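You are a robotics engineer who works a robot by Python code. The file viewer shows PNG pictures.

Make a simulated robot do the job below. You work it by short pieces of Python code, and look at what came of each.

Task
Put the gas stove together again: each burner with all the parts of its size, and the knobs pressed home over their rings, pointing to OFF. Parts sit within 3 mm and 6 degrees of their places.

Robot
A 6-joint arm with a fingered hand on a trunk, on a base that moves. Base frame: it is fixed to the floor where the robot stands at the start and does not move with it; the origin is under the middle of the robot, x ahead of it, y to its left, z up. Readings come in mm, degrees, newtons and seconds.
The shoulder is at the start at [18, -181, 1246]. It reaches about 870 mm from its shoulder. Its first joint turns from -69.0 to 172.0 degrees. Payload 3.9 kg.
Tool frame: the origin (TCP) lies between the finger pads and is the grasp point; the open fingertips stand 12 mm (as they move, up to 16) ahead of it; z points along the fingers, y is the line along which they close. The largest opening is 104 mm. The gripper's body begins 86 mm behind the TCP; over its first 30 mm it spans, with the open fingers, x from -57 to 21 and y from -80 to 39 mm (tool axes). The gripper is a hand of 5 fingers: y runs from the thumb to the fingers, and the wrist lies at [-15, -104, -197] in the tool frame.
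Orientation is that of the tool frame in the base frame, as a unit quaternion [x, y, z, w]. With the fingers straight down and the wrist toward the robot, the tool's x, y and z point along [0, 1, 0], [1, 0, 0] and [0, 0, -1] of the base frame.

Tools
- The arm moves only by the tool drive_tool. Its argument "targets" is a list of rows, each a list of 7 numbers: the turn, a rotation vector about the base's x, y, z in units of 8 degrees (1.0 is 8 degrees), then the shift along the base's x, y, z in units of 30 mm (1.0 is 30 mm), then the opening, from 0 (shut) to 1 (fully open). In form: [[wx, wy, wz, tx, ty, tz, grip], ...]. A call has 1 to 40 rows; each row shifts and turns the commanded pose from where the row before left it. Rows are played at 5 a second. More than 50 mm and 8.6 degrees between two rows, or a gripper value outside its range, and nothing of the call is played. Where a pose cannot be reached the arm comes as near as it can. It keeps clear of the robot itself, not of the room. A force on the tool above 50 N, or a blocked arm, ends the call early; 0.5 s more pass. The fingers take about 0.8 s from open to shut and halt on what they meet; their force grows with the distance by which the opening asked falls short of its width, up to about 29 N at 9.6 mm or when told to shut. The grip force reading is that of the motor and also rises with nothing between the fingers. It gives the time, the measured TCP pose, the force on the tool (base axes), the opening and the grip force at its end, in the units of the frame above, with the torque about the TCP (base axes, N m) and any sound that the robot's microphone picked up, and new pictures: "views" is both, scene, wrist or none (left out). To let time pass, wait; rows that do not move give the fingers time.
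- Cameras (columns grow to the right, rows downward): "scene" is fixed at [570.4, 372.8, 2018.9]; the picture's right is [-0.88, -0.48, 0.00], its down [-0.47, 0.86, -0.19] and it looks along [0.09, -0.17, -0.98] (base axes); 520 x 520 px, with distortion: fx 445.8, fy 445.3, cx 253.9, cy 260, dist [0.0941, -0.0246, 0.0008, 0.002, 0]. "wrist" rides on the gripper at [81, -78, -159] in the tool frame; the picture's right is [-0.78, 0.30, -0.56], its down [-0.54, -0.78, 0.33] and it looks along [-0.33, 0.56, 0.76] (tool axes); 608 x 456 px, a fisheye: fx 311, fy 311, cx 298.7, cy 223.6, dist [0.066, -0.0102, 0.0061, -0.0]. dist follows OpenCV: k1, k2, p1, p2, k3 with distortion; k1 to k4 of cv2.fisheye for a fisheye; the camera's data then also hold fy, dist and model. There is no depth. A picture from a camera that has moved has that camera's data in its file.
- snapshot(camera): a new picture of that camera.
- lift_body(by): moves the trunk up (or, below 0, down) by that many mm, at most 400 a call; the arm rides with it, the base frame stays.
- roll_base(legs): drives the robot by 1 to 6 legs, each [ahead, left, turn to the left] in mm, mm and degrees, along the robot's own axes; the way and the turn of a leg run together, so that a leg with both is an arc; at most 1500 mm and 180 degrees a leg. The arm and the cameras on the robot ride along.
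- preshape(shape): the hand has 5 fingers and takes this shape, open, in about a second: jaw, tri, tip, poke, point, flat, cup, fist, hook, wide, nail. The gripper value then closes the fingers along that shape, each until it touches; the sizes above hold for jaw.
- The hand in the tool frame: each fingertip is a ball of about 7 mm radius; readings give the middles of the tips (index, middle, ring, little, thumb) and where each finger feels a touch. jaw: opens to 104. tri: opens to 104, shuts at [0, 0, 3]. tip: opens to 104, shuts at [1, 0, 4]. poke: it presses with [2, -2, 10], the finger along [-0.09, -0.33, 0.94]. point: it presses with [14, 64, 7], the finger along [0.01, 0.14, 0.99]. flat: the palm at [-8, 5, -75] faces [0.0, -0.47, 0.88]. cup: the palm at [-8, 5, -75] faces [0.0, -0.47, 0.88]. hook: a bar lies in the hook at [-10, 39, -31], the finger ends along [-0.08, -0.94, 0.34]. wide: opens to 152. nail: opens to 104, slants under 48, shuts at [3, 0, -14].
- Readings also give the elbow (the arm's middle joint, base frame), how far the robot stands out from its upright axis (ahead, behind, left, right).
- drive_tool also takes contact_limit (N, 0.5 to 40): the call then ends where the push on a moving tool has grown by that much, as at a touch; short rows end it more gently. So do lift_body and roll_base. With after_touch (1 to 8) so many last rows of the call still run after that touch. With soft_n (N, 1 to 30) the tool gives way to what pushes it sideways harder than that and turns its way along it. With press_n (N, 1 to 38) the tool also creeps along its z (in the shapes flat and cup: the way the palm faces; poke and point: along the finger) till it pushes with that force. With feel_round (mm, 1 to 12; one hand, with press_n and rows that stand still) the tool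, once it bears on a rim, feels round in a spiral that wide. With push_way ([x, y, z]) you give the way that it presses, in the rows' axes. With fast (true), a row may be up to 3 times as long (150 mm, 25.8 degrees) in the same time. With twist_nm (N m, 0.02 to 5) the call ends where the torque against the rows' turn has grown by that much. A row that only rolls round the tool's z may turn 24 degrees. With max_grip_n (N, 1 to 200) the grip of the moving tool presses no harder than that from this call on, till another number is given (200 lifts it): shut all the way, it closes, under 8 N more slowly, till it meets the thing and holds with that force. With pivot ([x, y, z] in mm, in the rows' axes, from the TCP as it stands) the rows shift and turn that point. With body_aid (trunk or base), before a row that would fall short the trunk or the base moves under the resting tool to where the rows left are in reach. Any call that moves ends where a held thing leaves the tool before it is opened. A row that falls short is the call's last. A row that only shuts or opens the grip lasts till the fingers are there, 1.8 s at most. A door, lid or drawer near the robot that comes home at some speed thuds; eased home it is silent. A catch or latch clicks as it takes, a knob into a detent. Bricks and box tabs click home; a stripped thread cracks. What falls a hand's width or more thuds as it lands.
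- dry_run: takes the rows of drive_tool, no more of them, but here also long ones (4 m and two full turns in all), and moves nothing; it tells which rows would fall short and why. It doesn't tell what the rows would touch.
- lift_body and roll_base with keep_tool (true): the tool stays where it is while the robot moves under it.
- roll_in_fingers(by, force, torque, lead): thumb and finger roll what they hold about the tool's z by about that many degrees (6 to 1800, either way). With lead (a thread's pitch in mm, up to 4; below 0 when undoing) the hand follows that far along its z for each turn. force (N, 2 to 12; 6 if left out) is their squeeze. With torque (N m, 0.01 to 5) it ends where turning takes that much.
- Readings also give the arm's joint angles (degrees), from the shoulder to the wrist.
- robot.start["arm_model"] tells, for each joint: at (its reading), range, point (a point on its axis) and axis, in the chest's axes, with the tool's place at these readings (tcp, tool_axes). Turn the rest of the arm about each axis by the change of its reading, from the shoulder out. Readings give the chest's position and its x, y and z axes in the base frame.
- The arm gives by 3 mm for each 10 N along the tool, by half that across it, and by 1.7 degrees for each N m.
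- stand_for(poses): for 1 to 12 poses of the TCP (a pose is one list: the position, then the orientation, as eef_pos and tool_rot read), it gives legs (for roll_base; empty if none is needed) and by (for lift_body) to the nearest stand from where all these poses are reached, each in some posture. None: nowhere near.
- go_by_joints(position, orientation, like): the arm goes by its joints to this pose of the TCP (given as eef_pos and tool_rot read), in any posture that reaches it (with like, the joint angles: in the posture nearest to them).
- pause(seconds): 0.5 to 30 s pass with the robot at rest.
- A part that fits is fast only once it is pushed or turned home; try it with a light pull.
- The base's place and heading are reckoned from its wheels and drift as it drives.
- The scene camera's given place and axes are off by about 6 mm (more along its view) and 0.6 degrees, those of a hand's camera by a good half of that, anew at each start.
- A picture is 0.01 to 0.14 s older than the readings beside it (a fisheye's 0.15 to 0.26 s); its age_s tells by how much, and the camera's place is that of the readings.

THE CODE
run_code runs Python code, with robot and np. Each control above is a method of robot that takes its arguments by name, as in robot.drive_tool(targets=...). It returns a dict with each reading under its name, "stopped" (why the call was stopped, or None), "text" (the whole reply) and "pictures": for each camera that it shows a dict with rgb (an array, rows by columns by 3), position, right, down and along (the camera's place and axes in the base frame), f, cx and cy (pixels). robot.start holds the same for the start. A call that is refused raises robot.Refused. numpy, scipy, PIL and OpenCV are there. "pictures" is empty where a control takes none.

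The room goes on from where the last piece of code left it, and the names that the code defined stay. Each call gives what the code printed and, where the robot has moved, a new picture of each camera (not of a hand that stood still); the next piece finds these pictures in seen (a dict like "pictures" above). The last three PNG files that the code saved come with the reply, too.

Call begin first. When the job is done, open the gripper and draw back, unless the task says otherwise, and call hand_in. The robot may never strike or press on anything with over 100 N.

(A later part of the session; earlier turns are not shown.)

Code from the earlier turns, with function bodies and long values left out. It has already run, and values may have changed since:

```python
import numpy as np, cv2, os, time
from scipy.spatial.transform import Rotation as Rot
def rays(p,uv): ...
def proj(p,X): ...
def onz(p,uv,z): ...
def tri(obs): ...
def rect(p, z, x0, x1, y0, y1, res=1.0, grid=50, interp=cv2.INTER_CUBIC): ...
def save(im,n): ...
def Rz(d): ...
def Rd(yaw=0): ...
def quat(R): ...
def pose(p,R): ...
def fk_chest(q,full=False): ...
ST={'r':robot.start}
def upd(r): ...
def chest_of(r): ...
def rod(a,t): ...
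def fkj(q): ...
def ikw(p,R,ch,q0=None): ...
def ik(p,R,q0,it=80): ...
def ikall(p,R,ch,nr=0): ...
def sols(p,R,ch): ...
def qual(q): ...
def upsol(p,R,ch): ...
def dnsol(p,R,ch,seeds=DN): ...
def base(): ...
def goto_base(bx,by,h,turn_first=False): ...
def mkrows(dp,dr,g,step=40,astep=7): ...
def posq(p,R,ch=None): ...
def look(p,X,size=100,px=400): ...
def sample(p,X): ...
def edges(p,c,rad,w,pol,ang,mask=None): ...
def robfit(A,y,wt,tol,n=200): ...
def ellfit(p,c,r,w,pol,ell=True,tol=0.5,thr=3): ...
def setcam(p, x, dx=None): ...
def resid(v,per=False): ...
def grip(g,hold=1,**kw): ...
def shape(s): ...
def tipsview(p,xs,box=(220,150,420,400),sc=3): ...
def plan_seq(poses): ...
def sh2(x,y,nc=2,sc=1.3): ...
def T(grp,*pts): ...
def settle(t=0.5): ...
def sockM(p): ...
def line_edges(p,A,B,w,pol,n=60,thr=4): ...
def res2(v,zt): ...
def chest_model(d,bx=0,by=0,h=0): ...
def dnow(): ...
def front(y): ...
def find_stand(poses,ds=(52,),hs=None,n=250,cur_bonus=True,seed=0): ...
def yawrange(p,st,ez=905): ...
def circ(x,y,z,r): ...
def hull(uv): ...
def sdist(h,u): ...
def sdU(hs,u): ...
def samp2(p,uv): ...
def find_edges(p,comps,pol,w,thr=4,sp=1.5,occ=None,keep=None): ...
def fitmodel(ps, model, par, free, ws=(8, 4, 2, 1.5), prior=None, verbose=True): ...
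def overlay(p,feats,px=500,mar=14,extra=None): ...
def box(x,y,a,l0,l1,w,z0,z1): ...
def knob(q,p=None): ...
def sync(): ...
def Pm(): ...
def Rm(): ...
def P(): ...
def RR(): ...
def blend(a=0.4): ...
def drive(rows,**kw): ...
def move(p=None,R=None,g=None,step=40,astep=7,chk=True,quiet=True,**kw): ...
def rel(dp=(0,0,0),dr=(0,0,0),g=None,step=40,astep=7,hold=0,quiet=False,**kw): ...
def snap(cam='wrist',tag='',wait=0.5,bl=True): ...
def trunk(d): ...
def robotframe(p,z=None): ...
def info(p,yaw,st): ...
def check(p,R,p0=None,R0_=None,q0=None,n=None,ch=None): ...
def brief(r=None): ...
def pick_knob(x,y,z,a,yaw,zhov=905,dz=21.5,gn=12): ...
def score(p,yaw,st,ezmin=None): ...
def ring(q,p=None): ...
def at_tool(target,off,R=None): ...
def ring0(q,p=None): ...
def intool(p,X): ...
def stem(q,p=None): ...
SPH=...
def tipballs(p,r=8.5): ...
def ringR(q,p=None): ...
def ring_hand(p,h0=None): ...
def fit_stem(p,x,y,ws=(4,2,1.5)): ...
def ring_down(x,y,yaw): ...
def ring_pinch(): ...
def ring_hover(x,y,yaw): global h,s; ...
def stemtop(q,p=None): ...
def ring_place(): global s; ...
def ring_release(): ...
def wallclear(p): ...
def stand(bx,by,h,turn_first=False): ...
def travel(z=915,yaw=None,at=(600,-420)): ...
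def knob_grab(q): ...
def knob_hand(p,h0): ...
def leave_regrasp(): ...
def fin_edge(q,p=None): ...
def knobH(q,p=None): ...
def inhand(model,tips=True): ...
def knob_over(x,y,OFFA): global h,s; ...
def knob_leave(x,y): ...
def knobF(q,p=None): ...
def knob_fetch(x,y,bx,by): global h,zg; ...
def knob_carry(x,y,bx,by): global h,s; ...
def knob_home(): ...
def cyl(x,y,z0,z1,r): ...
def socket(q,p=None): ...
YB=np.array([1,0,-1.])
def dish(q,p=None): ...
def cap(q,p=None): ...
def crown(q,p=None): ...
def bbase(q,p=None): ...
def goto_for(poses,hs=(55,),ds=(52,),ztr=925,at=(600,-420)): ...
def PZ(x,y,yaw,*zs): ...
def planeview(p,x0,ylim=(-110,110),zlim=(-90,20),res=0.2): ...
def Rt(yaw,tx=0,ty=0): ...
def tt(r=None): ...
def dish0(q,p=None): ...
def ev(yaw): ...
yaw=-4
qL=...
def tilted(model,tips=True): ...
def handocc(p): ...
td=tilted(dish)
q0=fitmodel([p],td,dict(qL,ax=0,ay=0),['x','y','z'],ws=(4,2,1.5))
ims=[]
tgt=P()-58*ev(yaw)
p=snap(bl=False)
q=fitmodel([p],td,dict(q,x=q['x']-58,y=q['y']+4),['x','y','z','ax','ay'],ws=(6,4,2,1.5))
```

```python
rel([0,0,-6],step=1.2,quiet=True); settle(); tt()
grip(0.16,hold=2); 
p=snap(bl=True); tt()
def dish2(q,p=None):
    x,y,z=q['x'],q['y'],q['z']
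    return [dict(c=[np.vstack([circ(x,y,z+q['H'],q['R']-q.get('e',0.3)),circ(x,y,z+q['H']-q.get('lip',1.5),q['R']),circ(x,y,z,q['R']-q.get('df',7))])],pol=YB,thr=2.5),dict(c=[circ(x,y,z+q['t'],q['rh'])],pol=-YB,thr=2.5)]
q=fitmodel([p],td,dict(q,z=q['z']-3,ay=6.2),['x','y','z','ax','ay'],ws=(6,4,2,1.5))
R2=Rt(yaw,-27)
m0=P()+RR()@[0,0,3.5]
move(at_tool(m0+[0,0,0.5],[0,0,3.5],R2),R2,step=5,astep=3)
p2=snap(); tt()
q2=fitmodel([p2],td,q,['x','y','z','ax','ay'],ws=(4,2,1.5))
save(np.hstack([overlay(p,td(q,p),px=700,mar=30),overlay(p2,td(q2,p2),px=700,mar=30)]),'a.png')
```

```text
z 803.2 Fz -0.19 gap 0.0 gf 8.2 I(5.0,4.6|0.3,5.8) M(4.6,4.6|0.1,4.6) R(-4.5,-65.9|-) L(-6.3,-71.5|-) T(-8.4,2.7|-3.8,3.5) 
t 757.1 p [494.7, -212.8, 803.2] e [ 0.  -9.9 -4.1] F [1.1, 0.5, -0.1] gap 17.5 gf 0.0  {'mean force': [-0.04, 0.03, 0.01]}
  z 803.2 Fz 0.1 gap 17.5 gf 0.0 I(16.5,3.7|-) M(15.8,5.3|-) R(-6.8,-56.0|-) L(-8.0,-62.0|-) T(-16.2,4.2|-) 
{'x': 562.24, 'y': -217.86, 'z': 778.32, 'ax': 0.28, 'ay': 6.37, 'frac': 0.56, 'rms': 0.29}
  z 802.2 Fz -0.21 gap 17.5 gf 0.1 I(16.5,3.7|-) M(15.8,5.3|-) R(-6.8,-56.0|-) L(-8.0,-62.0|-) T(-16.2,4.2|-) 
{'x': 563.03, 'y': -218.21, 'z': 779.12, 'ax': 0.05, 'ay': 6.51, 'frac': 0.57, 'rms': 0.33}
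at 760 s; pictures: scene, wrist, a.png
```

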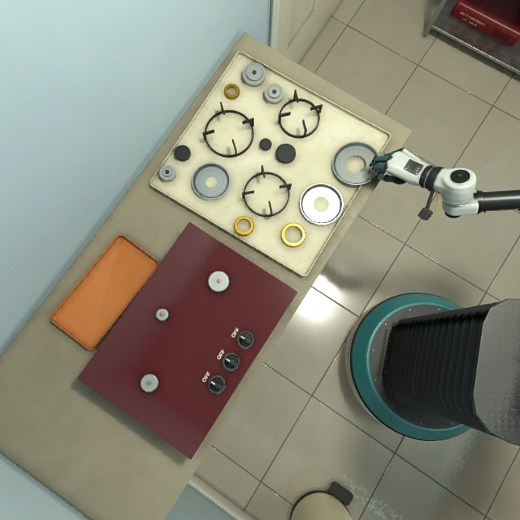

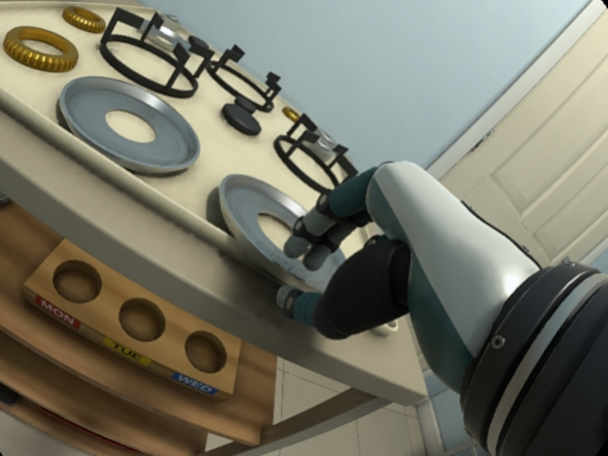

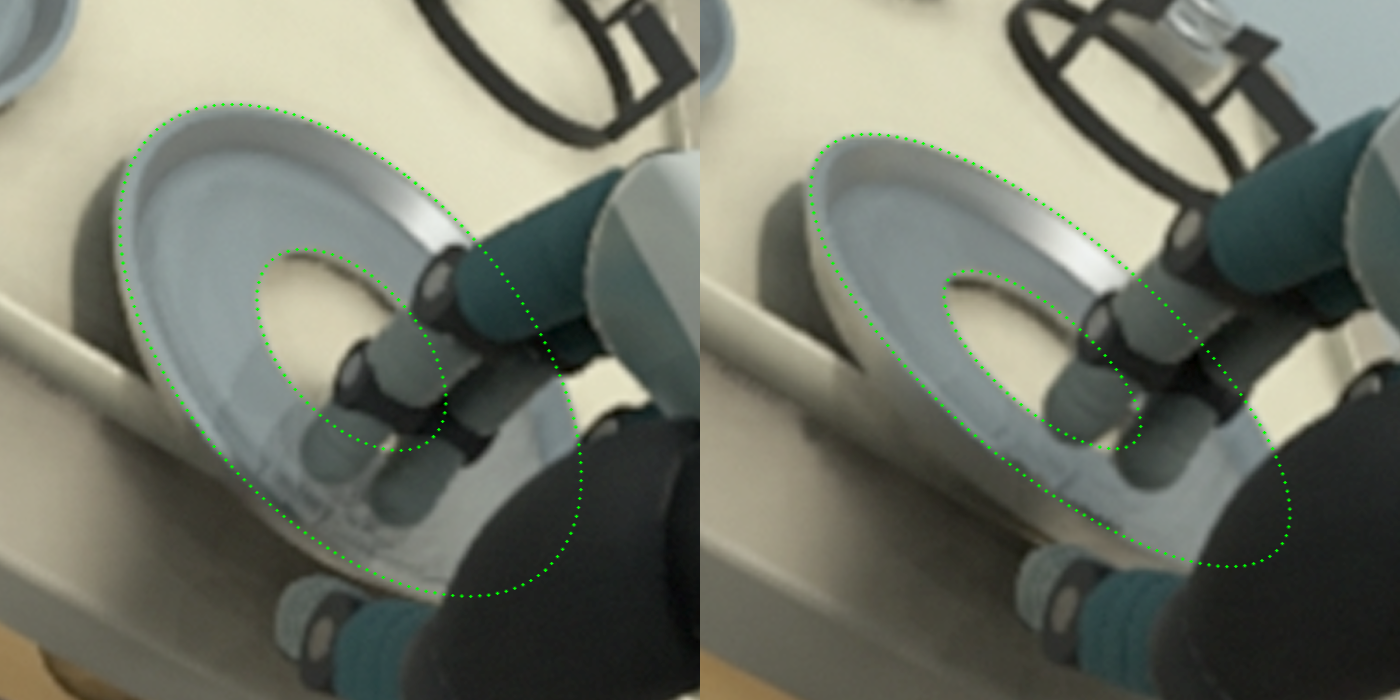

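```python
def wallpts(q,yaw,p=None):
    Rq=Rot.from_rotvec([q['ax'],q['ay'],0],degrees=True).as_matrix(); e=ev(yaw); c=np.array([q['x'],q['y'],q['z']])
    pts={'top':(0,10.5),'foot':(7,0),'corner':(8.0,2.1),'ctr':(q['R'],0)}
    tcp=P() if p is None else p['tcp']; R=RR() if p is None else p['R']
    return {k:((c+Rq@(-(q['R']-u)*e+[0,0,h])-tcp)@R).round(1) for k,(u,h) in pts.items()}
print(wallpts(q,yaw),'\n',wallpts(q2,yaw))
w=wallpts(q2,yaw)
dy=(w['top'][1]+w['foot'][1])/2+1.0-(-1.5)
move(P()+RR()@[0,dy,0],step=3)
grip(0.05,hold=2); tt()
for k in range(6):
    rel(RR()@[0,0,1.2],step=1.2,quiet=True); settle(); tt()
    T=ST['r'].get('touch')
    if T and (T[0] or T[1]): break
p=snap(); print(wallpts(q2,yaw))
q3=fitmodel([p],td,q2,['x','y','z','ax','ay'],ws=(4,2,1.5)); print(wallpts(q3,yaw))
save(overlay(p,td(q3,p),px=800,mar=30),'a.png')
```

```text
{'top': array([-0.6, -0.5,  7. ]), 'foot': array([-0.6, -0.4, 19.6]), 'corner': array([-0.6,  1.6, 18.4]), 'ctr': array([-0.6, 50.9, 53.4])} 
 {'top': array([-0.8,  0.7,  6.5]), 'foot': array([-0.9,  0.8, 19.1]), 'corner': array([-0.9,  2.8, 17.9]), 'ctr': array([-0.9, 51.9, 53.1])}
t 762.2 p [495.7, -213.9, 804.7] e [ -0.1 -27.1  -4. ] F [-0.2, 0.1, 0.3] gap 4.0 gf 0.0  {'mean force': [-0.16, 0.2, -0.32]}
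  z 804.7 Fz -0.32 gap 4.0 gf 0.0 I(9.4,4.2|-) M(10.5,4.0|-) R(-6.8,-56.0|-) L(-8.0,-62.0|-) T(-9.7,3.5|-) 
  z 802.7 Fz -0.31 gap 5.1 gf 0.1 I(9.4,4.2|-) M(10.5,4.0|-) R(-7.0,-55.0|-) L(-8.0,-62.0|-) T(-11.0,3.4|-) 
  z 802.3 Fz 0.06 gap 5.1 gf 0.0 I(9.4,4.2|-) M(10.5,4.0|-) R(-7.0,-55.0|-) L(-8.0,-62.0|-) T(-11.0,3.4|-) 
  z 801.7 Fz -0.26 gap 5.1 gf 0.1 I(9.4,4.2|-) M(10.5,4.0|-) R(-7.0,-55.0|-) L(-8.0,-62.0|-) T(-11.0,3.4|-) 
  z 800.8 Fz -0.1 gap 5.1 gf 0.0 I(9.4,4.2|-) M(10.5,4.0|-) R(-7.0,-55.0|-) L(-8.0,-62.0|-) T(-11.0,3.4|-) 
  z 800.9 Fz -0.1 gap 5.1 gf 0.0 I(9.4,4.2|-) M(10.5,4.0|-) R(-7.0,-55.0|-) L(-8.0,-62.0|-) T(-11.0,3.4|-) 
  z 799.5 Fz -0.07 gap 5.1 gf 0.0 I(9.4,4.2|-) M(10.5,4.0|-) R(-7.0,-55.0|-) L(-8.0,-62.0|-) T(-11.0,3.4|-) 
{'top': array([-0.8, -3.1, -0.2]), 'foot': array([-0.9, -3.1, 12.4]), 'corner': array([-0.9, -1.1, 11.2]), 'ctr': array([-0.9, 48.1, 46.3])}
{'x': 569.24, 'y': -218.48, 'z': 778.93, 'ax': 0.11, 'ay': 6.13, 'frac': 0.52, 'rms': 0.27}
{'top': array([-0.7,  2. ,  3.1]), 'foot': array([-0.8,  2.1, 15.7]), 'corner': array([-0.7,  4.1, 14.5]), 'ctr': array([-0.7, 53.5, 49.3])}
at 770 s; pictures: scene, wrist, a.png
```

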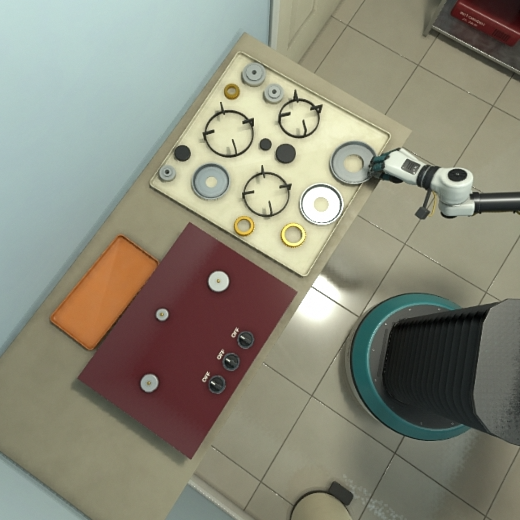

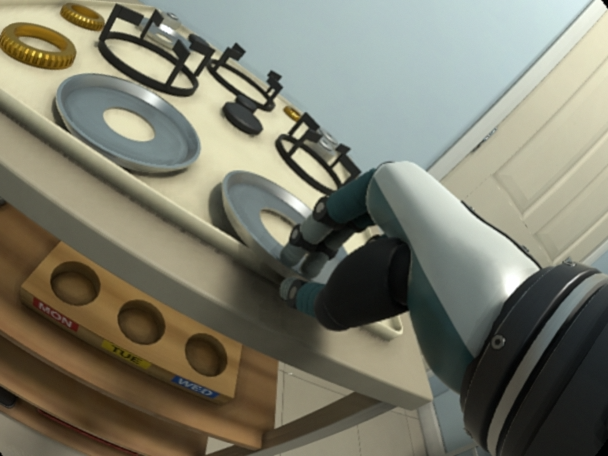

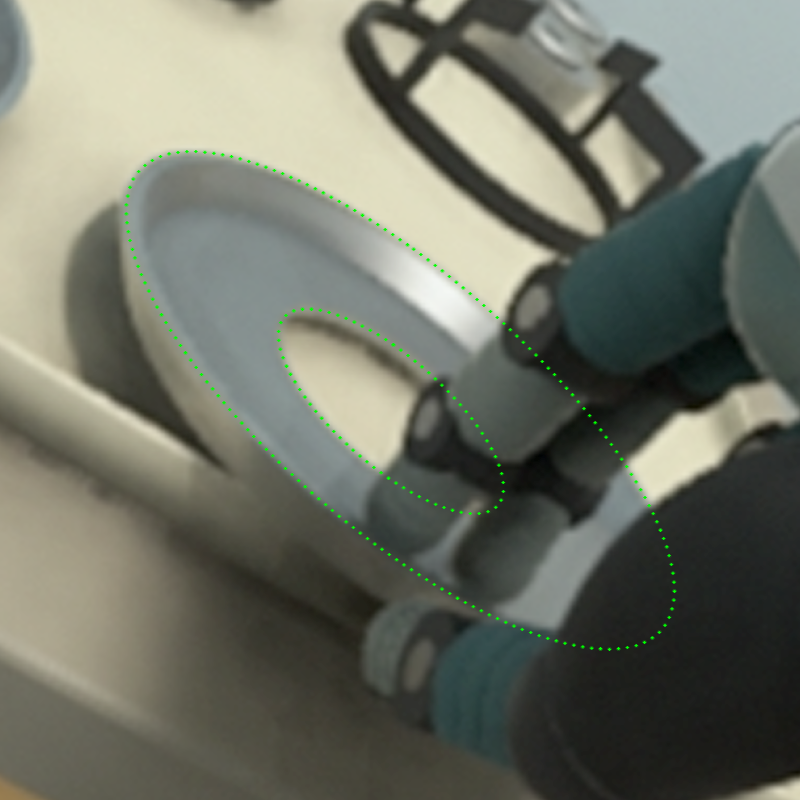

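```python
grip(0,hold=2,max_grip_n=8); 
for k in range(3): settle(); tt()
p=snap()
q3=fitmodel([p],td,dict(q3,x=q3['x']-3),['x','y','z','ax','ay'],ws=(4,2,1.5)); print(wallpts(q3,yaw))
a=overlay(p,td(q3,p),px=700,mar=30)
save(np.hstack([a,look(p,P()+RR()@[0,0,6],70,700)]),'a.png')
```

```text
t 771.0 p [499.8, -212.8, 799.3] e [  0.  -27.1  -4. ] F [-0.1, -0.5, -0.5] gap 0.1 gf 8.2  {'mean force': [0.13, -0.23, 0.39], 'touch': [[10.0, 0.3, 4.0], [-8.1, 0.3, 3.9], None, None, [0.6, -1.5, 2.0]]}
  z 799.4 Fz 0.0 gap 0.2 gf 7.5 I(5.6,3.9|1.3,3.6) M(5.7,4.4|1.3,3.9) R(-6.9,-65.0|-) L(-6.3,-70.8|-) T(-7.8,2.8|-2.3,2.2) 
  z 799.4 Fz -0.06 gap 0.2 gf 8.0 I(5.6,3.9|1.4,3.7) M(5.7,4.4|0.8,4.3) R(-3.9,-65.7|-) L(-5.1,-70.3|-) T(-7.8,2.8|-2.2,2.0) 
  z 799.4 Fz 0.14 gap 0.2 gf 8.0 I(5.6,3.9|1.1,4.5) M(5.7,4.4|0.8,4.1) R(-3.9,-65.7|-) L(-5.1,-70.3|-) T(-7.8,2.8|-2.0,2.3) 
{'x': 568.53, 'y': -218.14, 'z': 779.58, 'ax': 0.06, 'ay': 6.4, 'frac': 0.51, 'rms': 0.28}
{'top': array([-0.4,  1.5,  2.2]), 'foot': array([-0.5,  1.6, 14.8]), 'corner': array([-0.5,  3.6, 13.6]), 'ctr': array([-0.5, 52.8, 48.6])}
at 773 s; pictures: scene, wrist, a.png
```

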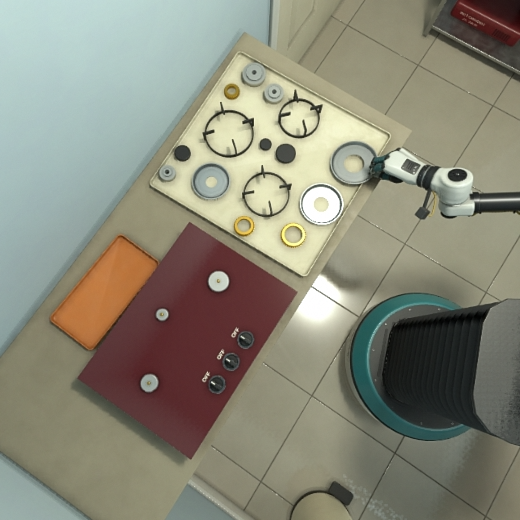

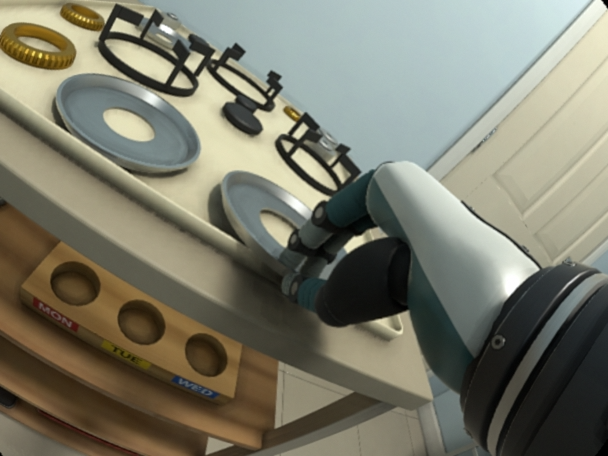

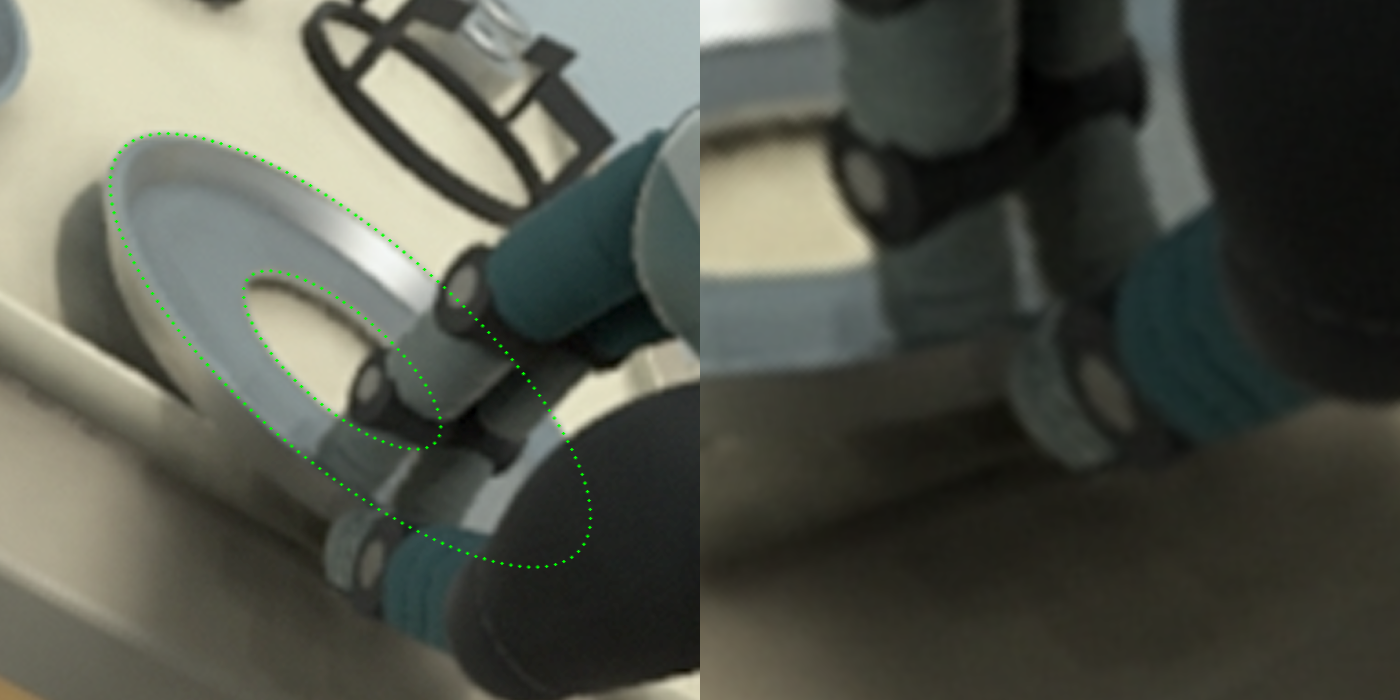

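```python
grip(0.045,hold=2); tt()
for k in range(5):
    rel([0.2,0,-1.2],step=1.3,quiet=True); settle(); tt()
    T=ST['r'].get('touch')
    if (T and (T[0] or T[1] or T[4])) or ST['r']['mean force'][2]>0.7: break
grip(0,hold=2,max_grip_n=8); 
for k in range(2): settle(); tt()
p=snap()
q3=fitmodel([p],td,q3,['x','y','z','ax','ay'],ws=(4,2,1.5)); print(wallpts(q3,yaw))
a=overlay(p,td(q3,p),px=700,mar=30)
save(np.hstack([a,look(p,P()+RR()@[0,0,6],70,700)]),'a.png')
```

```text
t 774.0 p [499.9, -212.8, 799.4] e [  0.  -27.1  -4. ] F [-0.1, -0.2, -0.1] gap 4.0 gf 0.1  {'mean force': [-0.24, -0.11, -0.37]}
  z 799.4 Fz -0.37 gap 4.0 gf 0.1 I(8.0,4.1|-) M(7.9,4.1|-) R(-3.9,-65.7|-) L(-5.1,-70.3|-) T(-10.1,3.1|-) 
  z 797.2 Fz -0.4 gap 4.8 gf 0.0 I(8.7,4.1|-) M(9.5,4.4|-) R(-8.3,-58.1|-) L(-7.8,-62.6|-) T(-10.1,3.1|-) 
  z 795.6 Fz 0.79 gap 5.4 gf 0.1 I(8.7,4.1|-) M(10.2,4.1|6.5,12.6) R(-7.4,-56.1|-) L(-7.9,-60.8|-) T(-10.1,3.1|-) 
t 778.4 p [498.4, -213.1, 795.8] e [ -0.  -27.1  -4.3] F [0.4, -1.1, 1.2] gap 1.9 gf 7.7  {'mean force': [0.08, -0.66, 1.48], 'touch': [[10.1, 2.3, 7.4], [-9.0, 4.4, 10.0], None, None, [-0.2, -2.4, 2.1]]}
  z 795.8 Fz 1.67 gap 1.9 gf 8.2 I(5.5,4.2|2.7,6.8) M(7.6,3.2|5.2,10.0) R(-7.1,-64.3|-) L(-5.6,-70.3|-) T(-6.5,2.9|-1.8,2.3) 
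  z 795.8 Fz 1.46 gap 1.9 gf 7.3 I(5.5,4.2|3.1,6.4) M(7.6,3.2|5.1,9.9) R(-4.9,-64.4|-) L(-5.6,-71.4|-) T(-6.5,2.9|-1.2,1.7) 
{'x': 567.93, 'y': -219.05, 'z': 778.88, 'ax': 0.07, 'ay': 6.27, 'frac': 0.5, 'rms': 0.31}
{'top': array([-1.2,  2. ,  0.4]), 'foot': array([-1.3,  2.1, 13. ]), 'corner': array([-1.3,  4.1, 11.8]), 'ctr': array([-1.2, 53.4, 46.7])}
at 780 s; pictures: scene, wrist, a.png
```

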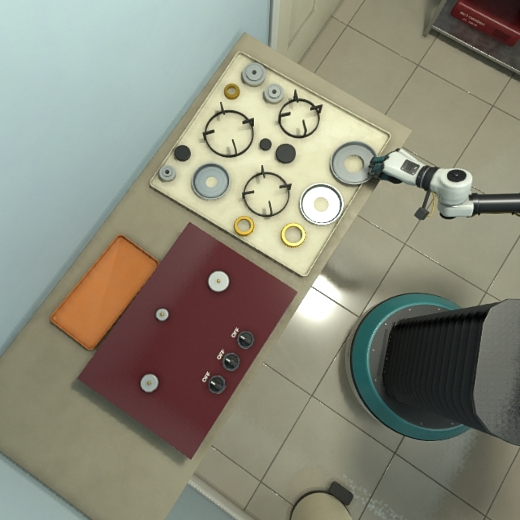

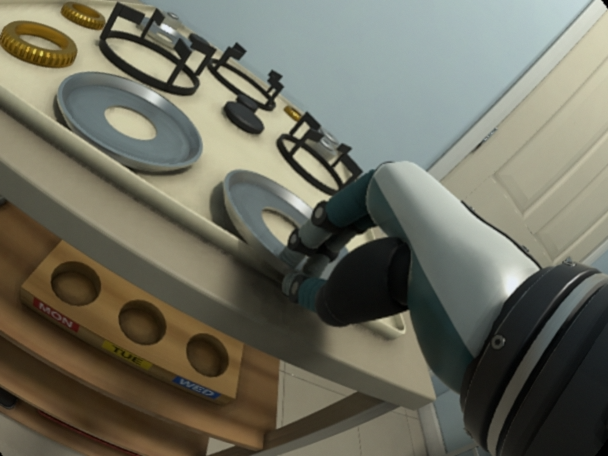

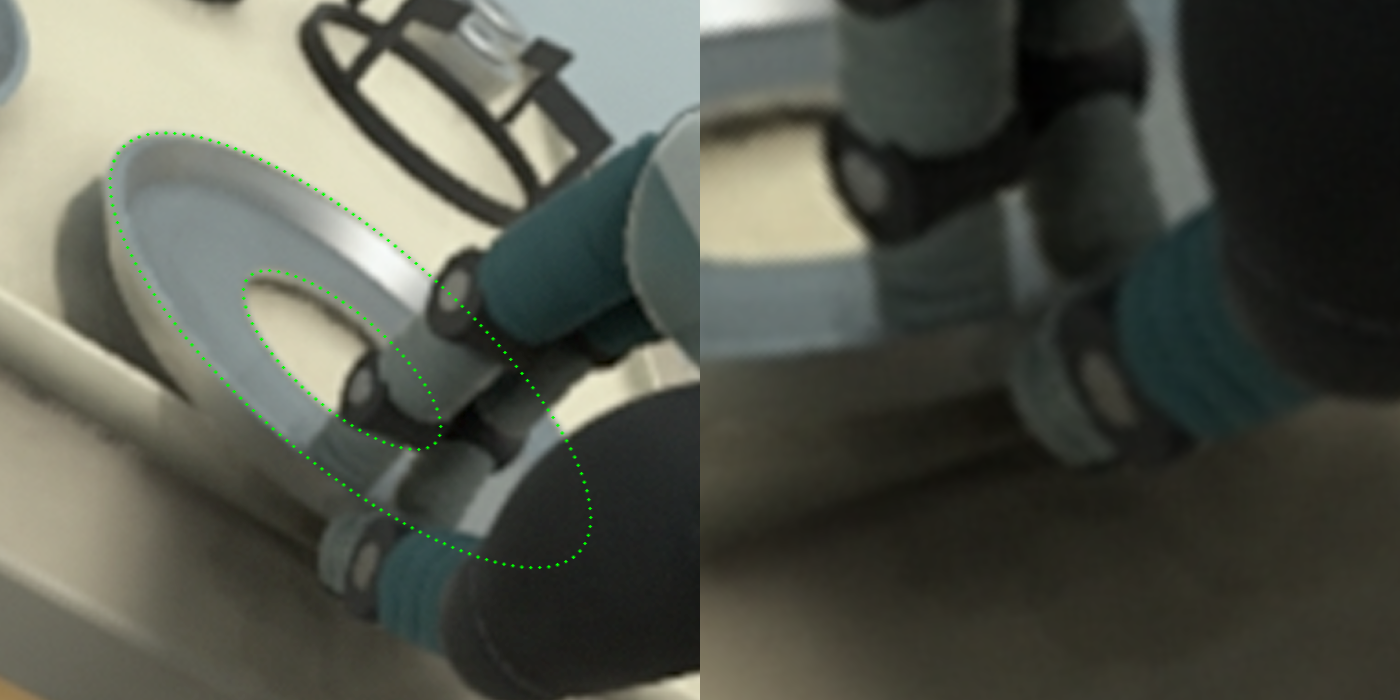

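```python
rel([0,0,1.3],step=1.3,quiet=True)
grip(0,hold=2,max_grip_n=14); grip(0,hold=2,max_grip_n=22); settle(); tt()
ims=[]; q=q3
for k in range(4):
    rel([0.5,0,6],step=1.5,quiet=True); p=snap(); tt()
    best=None
    for day in (0,2.7):
        qq=fitmodel([p],td,dict(q,z=q['z']+6-day*1.1,ay=q['ay']+day),['x','y','z','ax','ay'],ws=(4,2,1.5),verbose=False)
        if best is None or qq['frac']>best['frac']: best=qq
    q=best; print({k:round(float(q[k]),2) for k in('x','y','z','ax','ay','frac')},wallpts(q,yaw)['top'])
    ims.append(overlay(p,td(q,p),px=400,mar=30))
    if not ST['r'].get('touch') or ST['r']['touch'][4] is None: break
save(np.hstack(ims),'a.png')
```

```text
t 781.2 p [500.3, -213.0, 797.7] e [ -0.  -27.1  -4.3] F [0.6, -0.6, 0.5] gap 1.6 gf 13.9  {'mean force': [-0.38, -0.15, -0.14], 'touch': [[9.6, 2.7, 6.8], [-9.6, 2.7, 7.3], None, None, [-1.0, -1.9, 2.4]]}
t 781.7 p [500.5, -213.1, 797.8] e [ -0.  -27.4  -4.2] F [0.2, -0.5, 0.0] gap 0.5 gf 22.3  {'mean force': [-0.24, -0.22, 0.52], 'touch': [[9.4, 1.5, 6.6], [-9.4, 3.4, 7.1], None, None, [-0.8, -1.6, 2.8]]}
  z 797.6 Fz 0.48 gap 0.4 gf 22.1 I(5.2,4.2|2.1,6.2) M(5.4,2.0|2.8,6.5) R(-3.1,-65.1|-) L(-5.6,-71.4|-) T(-6.6,2.3|-2.3,1.5) 
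  z 802.4 Fz -0.35 gap 0.0 gf 22.0 I(3.7,4.4|-0.1,4.2) M(5.3,2.8|2.3,4.1) R(-3.1,-65.1|-) L(-5.6,-71.4|-) T(-6.6,2.3|-1.9,1.5) 
{'x': 568.75, 'y': -213.11, 'z': 781.94, 'ax': -0.38, 'ay': 8.79, 'frac': 0.53} [4.9 2.  1.4]
  z 808.9 Fz -0.39 gap 1.5 gf 16.9 I(4.7,2.6|1.3,2.8) M(6.3,1.6|1.9,1.9) R(-3.1,-65.1|-) L(-5.6,-71.4|-) T(-7.1,2.3|-2.5,1.7) 
{'x': 565.77, 'y': -201.98, 'z': 785.34, 'ax': -2.88, 'ay': 11.63, 'frac': 0.65} [16.1 -0.8 -0.6]
  z 814.8 Fz -0.22 gap 0.2 gf 15.0 I(4.9,4.0|0.9,3.1) M(6.5,2.4|1.9,2.9) R(-4.7,-66.2|-) L(-5.6,-71.4|-) T(-5.9,2.1|-0.2,2.2) 
{'x': 569.46, 'y': -213.17, 'z': 788.11, 'ax': 0.78, 'ay': 14.7, 'frac': 0.49} [4.6 4.1 1.3]
  z 821.0 Fz -0.42 gap 0.4 gf 15.0 I(4.9,4.0|-0.2,3.1) M(6.8,3.1|3.8,1.5) R(-4.7,-66.2|-) L(-5.6,-71.4|-) T(-6.1,1.8|-0.9,4.0) 
{'x': 566.64, 'y': -212.4, 'z': 791.57, 'ax': -1.21, 'ay': 18.41, 'frac': 0.38} [ 6.3  3.5 -0.5]
at 790 s; pictures: scene, wrist, a.png
```

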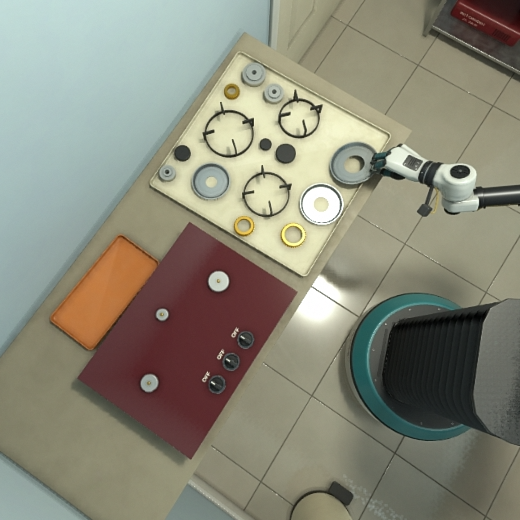

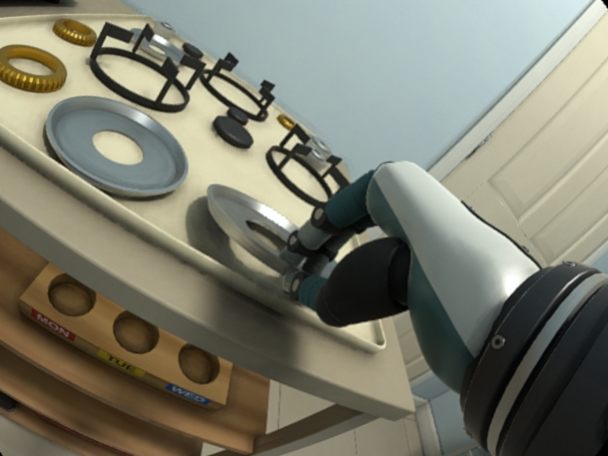

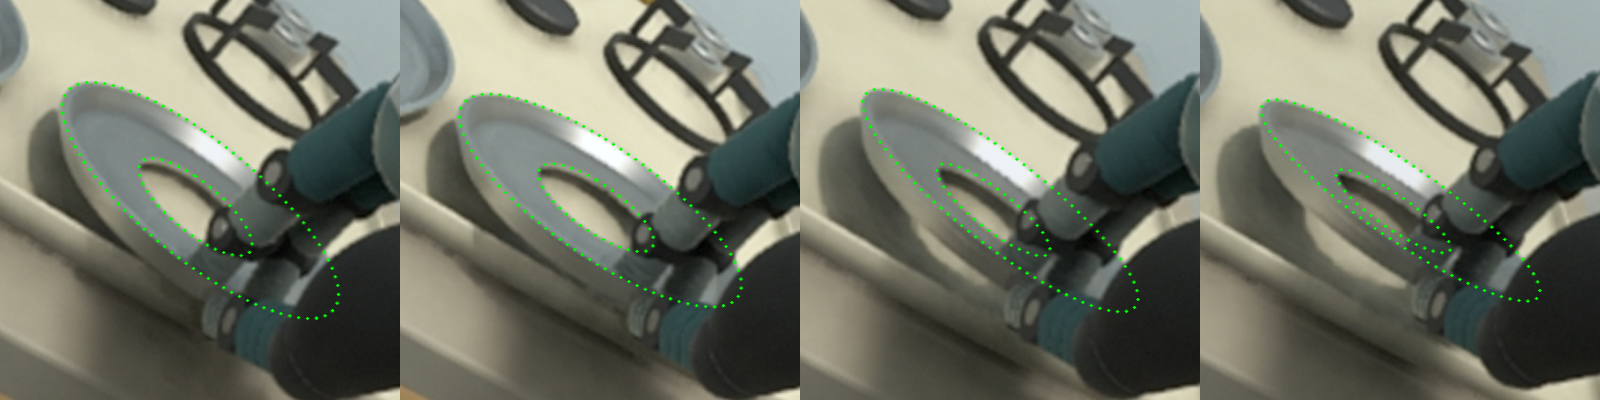

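```python
ims=[]
for k in range(4):
    p=snap(); tt()
    ims.append(look(p,P()+[45,0,-20],170,400))
save(np.hstack(ims),'a.png')
print(ST['r']['text'])
```

```text
z 821.0 Fz -0.62 gap 0.5 gf 15.6 I(4.9,4.0|-0.6,3.2) M(6.8,3.1|2.7,1.8) R(-4.7,-66.2|-) L(-5.6,-71.4|-) T(-6.1,1.8|-1.3,2.7) 
  z 821.0 Fz -0.1 gap 0.3 gf 15.3 I(4.9,4.0|-0.5,3.5) M(6.8,3.1|3.6,1.8) R(-4.7,-66.2|-) L(-5.6,-71.4|-) T(-5.9,2.4|-2.9,2.8) 
  z 820.9 Fz -0.4 gap 0.3 gf 15.1 I(4.9,4.0|-0.3,3.1) M(6.8,3.1|2.4,2.1) R(-4.7,-66.2|-) L(-5.6,-71.4|-) T(-5.9,2.4|-2.4,3.6) 
  z 821.0 Fz -0.53 gap 0.3 gf 15.8 I(4.9,4.0|-0.2,3.3) M(6.8,3.1|3.8,1.7) R(-4.7,-66.2|-) L(-5.6,-71.4|-) T(-5.9,2.4|-2.0,2.8) 
time_s: 792.0
eef_pos: [501.5, -213.6, 821.0]
tool_rot: [0.711, 0.663, 0.16, 0.172]
wrist_force: [-0.1, 0.3, -0.5]
mean force: [0.03, 0.14, -0.53]
moment: [0.01, 0.0, 0.02]
finger_gap: 0.3
grasp_force: 15.8
shape: tri
fingertips: [[9.3, 4.9, 4.0], [-9.0, 6.8, 3.1], [-25.0, -4.7, -66.2], [-36.9, -5.6, -71.4], [-1.1, -5.9, 2.4]]
touch: [[9.5, -0.2, 3.3], [-10.6, 3.8, 1.7], -, -, [0.0, -2.0, 2.8]]
joint angles: [-21.7, 51.2, 0.0, 107.6, -17.7, -33.4, 75.6]
elbow: [28.4, -312.8, 991.0]
trunk travel left (down, up): [-297.0, 160.0]
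robot x, y, heading: [-48.0, 118.6, 15.1]
stands out: [478.0, 299.0, 284.0, 518.0]
chest position: [-60.9, 109.4, 1192.8]
chest axes: [[0.9631, 0.2604, -0.0684], [-0.2608, 0.9654, 0.0037], [0.067, 0.0143, 0.9977]]
at 792 s; pictures: scene, wrist, a.png
```

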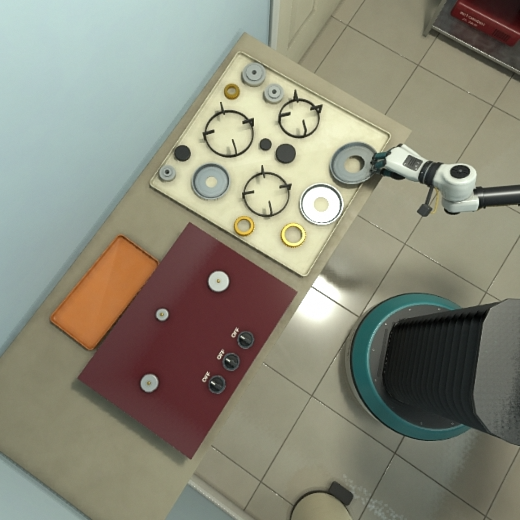

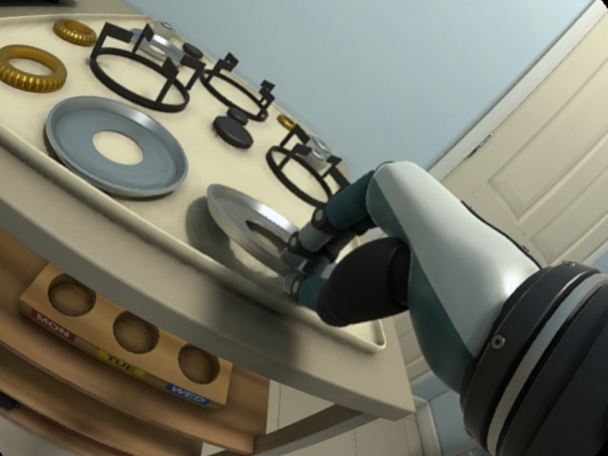

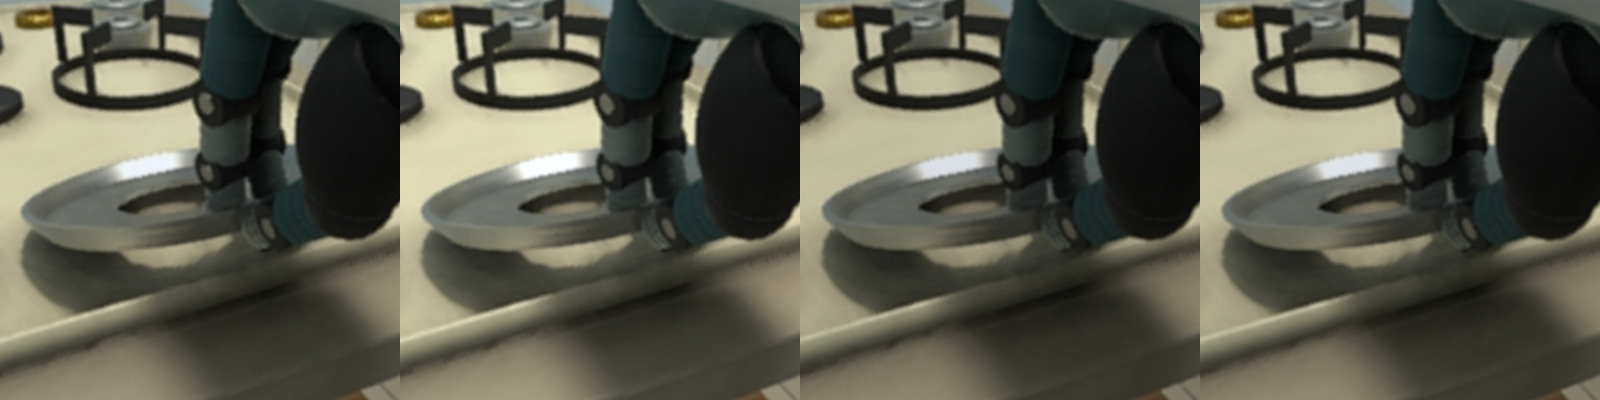

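```python
def dsil(q,p=None):
    x,y,z=q['x'],q['y'],q['z']
    return [dict(c=[np.vstack([circ(x,y,z+q['H'],q['R']-0.3),circ(x,y,z+q['H']-1.2,q['R']),circ(x,y,z,q['R']-q.get('df',7))])],pol=None,thr=3)]
ts=tilted(dsil)
ims=[]
for k in range(3):
    rel([1.0,0,6],step=1.5,quiet=True); p=snap(); tt(); settle(); tt()
    best=None
    for day in (0,1.5,3):
        qq=fitmodel([p],ts,dict(q,z=q['z']+6-day*1.1,ay=q['ay']+day),['x','y','z','ax','ay'],ws=(3,2,1.5),prior=dict(x=2,y=2,z=2),verbose=False)
        if best is None or qq['frac']>best['frac']: best=qq
    q=best; print({k:round(float(q[k]),2) for k in('x','y','z','ax','ay','frac')},wallpts(q,yaw)['top'],'far edge',round(q['z']-61*np.sin(np.radians(q['ay'])),1))
    ims.append(overlay(p,ts(q,p),px=520,mar=30))
    if not ST['r'].get('touch') or ST['r']['touch'][4] is None: break
save(np.hstack(ims),'a.png')
```

```text
z 827.1 Fz -0.42 gap 0.0 gf 17.2 I(4.9,4.0|-0.2,3.2) M(6.7,2.8|2.2,1.8) R(-4.7,-66.2|-) L(-5.6,-71.4|-) T(-5.9,2.4|-1.2,2.9) 
  z 827.1 Fz -0.47 gap 0.0 gf 16.7 I(4.9,4.0|0.2,2.8) M(6.7,2.8|2.5,1.1) R(-4.7,-66.2|-) L(-5.6,-71.4|-) T(-5.9,2.4|-0.5,2.9) 
{'x': 566.65, 'y': -211.28, 'z': 793.62, 'ax': -3.25, 'ay': 20.29, 'frac': 0.56} [8.6 2.9 1.7] far edge 772.5
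  z 833.0 Fz -1.02 gap 1.1 gf 16.3 I(4.9,4.0|0.9,2.2) M(7.8,3.2|2.7,1.7) R(-4.7,-66.2|-) L(-5.6,-71.4|-) T(-6.2,2.3|-1.0,2.5) 
  z 833.0 Fz -0.64 gap 1.8 gf 16.8 I(4.9,4.0|0.1,3.4) M(6.5,2.9|3.4,0.0) R(-4.7,-66.2|-) L(-5.6,-71.4|-) T(-5.7,1.6|-0.8,2.2) 
{'x': 566.37, 'y': -211.66, 'z': 796.75, 'ax': -2.69, 'ay': 23.77, 'frac': 0.56} [7.8 3.8 1.2] far edge 772.2
  z 839.7 Fz -0.71 gap 2.0 gf 16.3 I(5.5,4.0|1.8,2.8) M(6.4,1.8|2.2,0.8) R(-4.7,-66.2|-) L(-5.6,-71.4|-) T(-5.7,1.6|-1.7,3.3) 
  z 839.6 Fz -0.67 gap 2.0 gf 16.6 I(5.5,4.0|2.3,3.5) M(6.4,1.8|1.5,1.8) R(-4.7,-66.2|-) L(-5.6,-71.4|-) T(-5.7,1.6|-2.3,2.9) 
{'x': 565.41, 'y': -217.96, 'z': 801.85, 'ax': 1.63, 'ay': 25.41, 'frac': 0.52} [-0.8  3.9  0.4] far edge 775.7
at 799 s; pictures: scene, wrist, a.png
```

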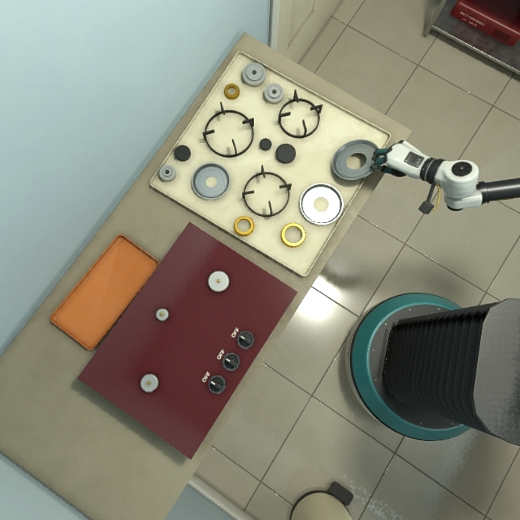

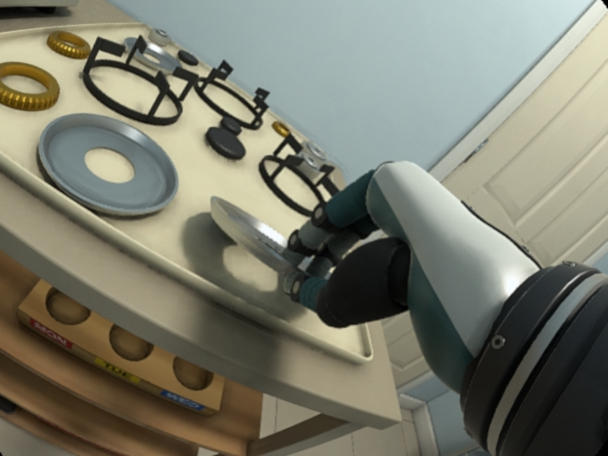

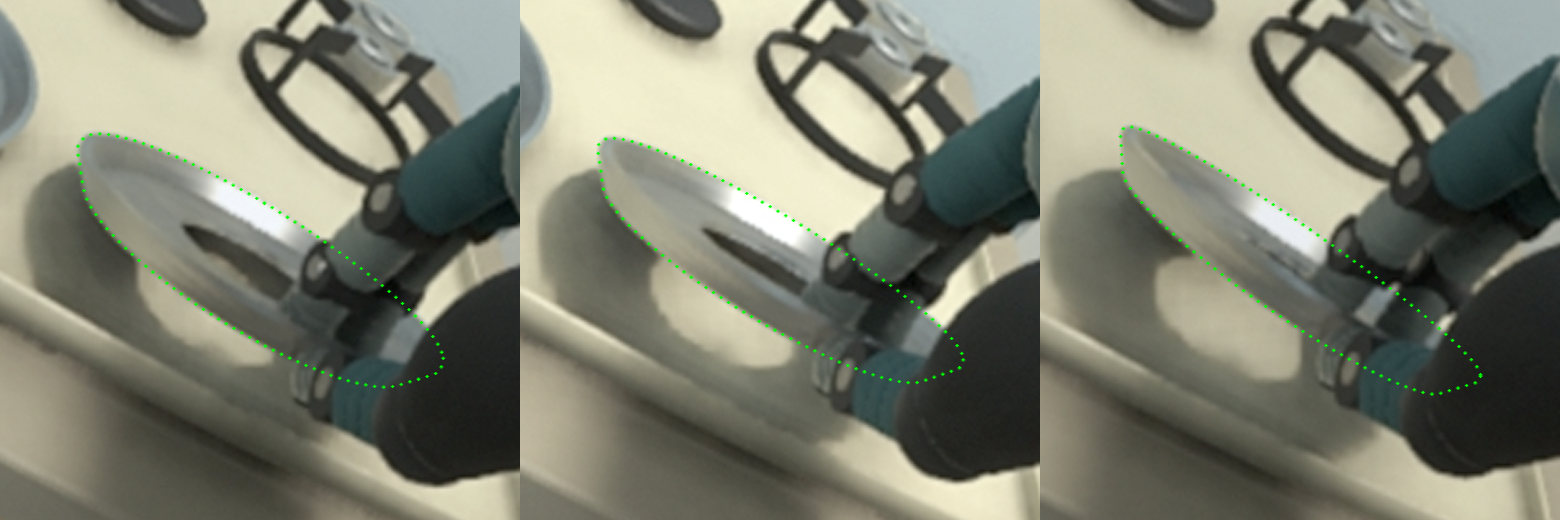

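```python
rel([0,0,4],step=1.5,quiet=True); ims=[]; q=dict(q,z=q['z']+4)
for k in range(3):
    settle(1.5); p=snap(); tt()
    q=fitmodel([p],ts,q,['x','y','z','ax','ay'],ws=(3,2,1.5),prior=dict(x=2,y=2,z=2),verbose=False)
    print({k:round(float(q[k]),2) for k in('x','y','z','ax','ay','frac')},wallpts(q,yaw)['top'],'far edge',round(q['z']-61*np.sin(np.radians(q['ay'])),1))
    ims.append(overlay(p,ts(q,p),px=520,mar=30))
save(np.hstack(ims),'a.png')
```

```text
z 843.0 Fz -0.57 gap 0.1 gf 21.8 I(1.4,2.8|-2.8,2.1) M(7.8,2.1|4.7,2.0) R(-4.7,-66.2|-) L(-5.6,-71.4|-) T(-8.0,1.2|-1.9,3.6) 
{'x': 566.25, 'y': -206.99, 'z': 807.26, 'ax': -2.12, 'ay': 27.66, 'frac': 0.24} [11.7  6.7 -2.1] far edge 778.9
  z 843.0 Fz -0.92 gap 0.0 gf 23.1 I(5.4,4.4|2.8,3.0) M(7.2,2.4|4.1,1.0) R(-4.7,-66.2|-) L(-5.6,-71.4|-) T(-5.3,1.7|-1.0,2.5) 
{'x': 603.71, 'y': -215.05, 'z': 783.25, 'ax': -4.93, 'ay': 25.03, 'frac': 0.45} [ 7.3 26.6 38.1] far edge 757.4
  z 843.0 Fz -0.93 gap 0.6 gf 21.8 I(3.7,4.1|-0.7,3.1) M(3.0,0.7|0.5,1.8) R(-4.7,-66.2|-) L(-5.6,-71.4|-) T(-8.0,2.9|-4.0,2.7) 
{'x': 604.03, 'y': -221.19, 'z': 784.52, 'ax': -3.02, 'ay': 22.56, 'frac': 0.12} [ 0.  25.5 38.7] far edge 761.1
at 806 s; pictures: scene, wrist, a.png
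```

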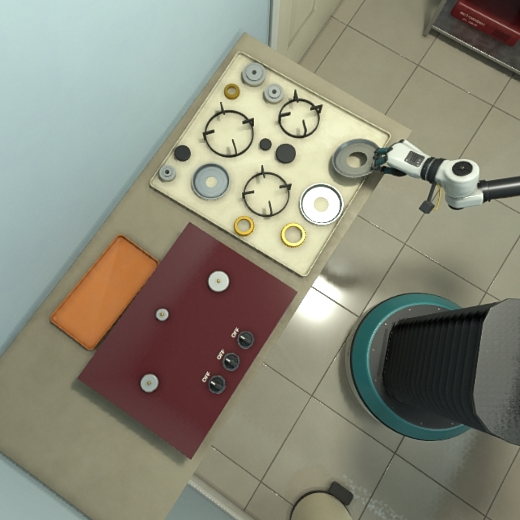

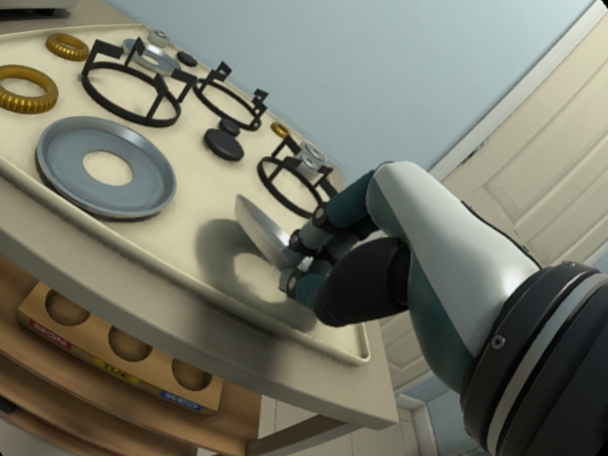

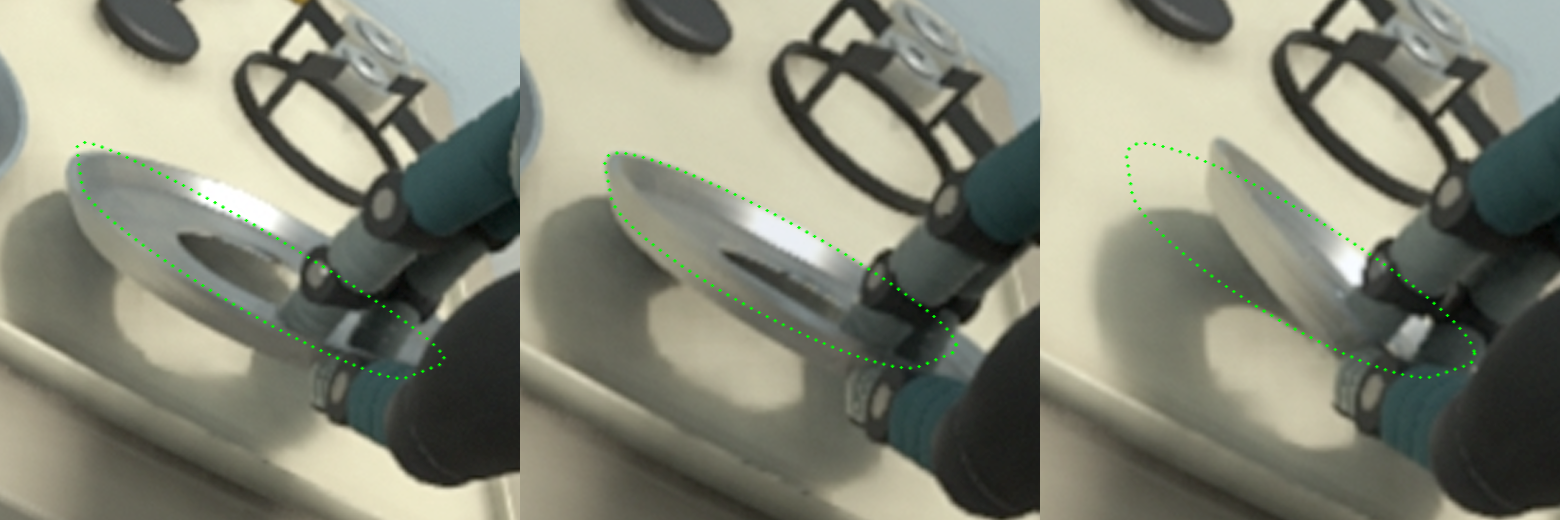

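```python
grip(0,hold=2,max_grip_n=12); ims=[]
for k in range(8):
    p=snap(wait=0.5); tt()
    ims.append(look(p,P()+[45,0,-25],190,380))
save(np.vstack([np.hstack(ims[:4]),np.hstack(ims[4:])]),'a.png')
```

```text
t 807.0 p [504.9, -212.3, 843.0] e [ -0.1 -26.9  -4.1] F [0.1, -0.6, -2.0] gap 1.0 gf 12.2  {'mean force': [0.14, 0.0, -0.55], 'touch': [[7.8, 1.9, 2.5], [-8.8, 2.6, 1.3], None, None, [-0.5, -1.7, 4.0]]}
  z 843.0 Fz -0.6 gap 0.9 gf 12.1 I(6.2,3.7|0.5,1.7) M(8.2,2.9|2.1,0.5) R(-4.7,-66.2|-) L(-5.6,-71.4|-) T(-6.4,2.1|-0.6,4.5) 
  z 843.0 Fz -0.41 gap 0.3 gf 12.1 I(4.9,4.2|0.9,2.2) M(8.2,2.9|2.9,1.0) R(-4.7,-66.2|-) L(-5.6,-71.4|-) T(-6.4,2.1|-1.1,4.1) 
  z 843.0 Fz -0.81 gap 0.3 gf 12.2 I(4.9,4.2|0.9,1.9) M(8.2,2.9|2.5,0.5) R(-4.7,-66.2|-) L(-5.6,-71.4|-) T(-6.4,2.1|-1.5,4.3) 
  z 843.0 Fz -0.5 gap 0.3 gf 11.8 I(4.9,4.2|1.8,1.4) M(8.2,2.9|2.7,1.1) R(-4.7,-66.2|-) L(-5.6,-71.4|-) T(-6.4,2.1|-0.9,4.6) 
  z 843.0 Fz -0.61 gap 0.0 gf 11.8 I(4.9,4.2|1.1,2.7) M(8.2,2.9|2.8,1.2) R(-4.7,-66.2|-) L(-5.6,-71.4|-) T(-7.3,3.2|-1.7,3.3) 
  z 843.0 Fz -0.17 gap 0.0 gf 11.6 I(4.9,4.2|1.1,2.9) M(8.2,2.9|3.2,0.7) R(-4.7,-66.2|-) L(-5.6,-71.4|-) T(-7.3,3.2|-2.0,3.5) 
  z 843.0 Fz -0.89 gap 0.0 gf 11.9 I(4.9,4.2|0.6,2.4) M(8.2,2.9|2.5,0.6) R(-4.7,-66.2|-) L(-5.6,-71.4|-) T(-7.3,3.2|-2.1,4.8) 
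  z 843.0 Fz -0.51 gap 1.1 gf 12.0 I(4.4,3.7|0.4,2.3) M(6.6,2.4|2.9,1.7) R(-4.7,-66.2|-) L(-5.6,-71.4|-) T(-7.0,2.2|-1.9,3.6)
at 811 s; pictures: scene, wrist, a.png
```

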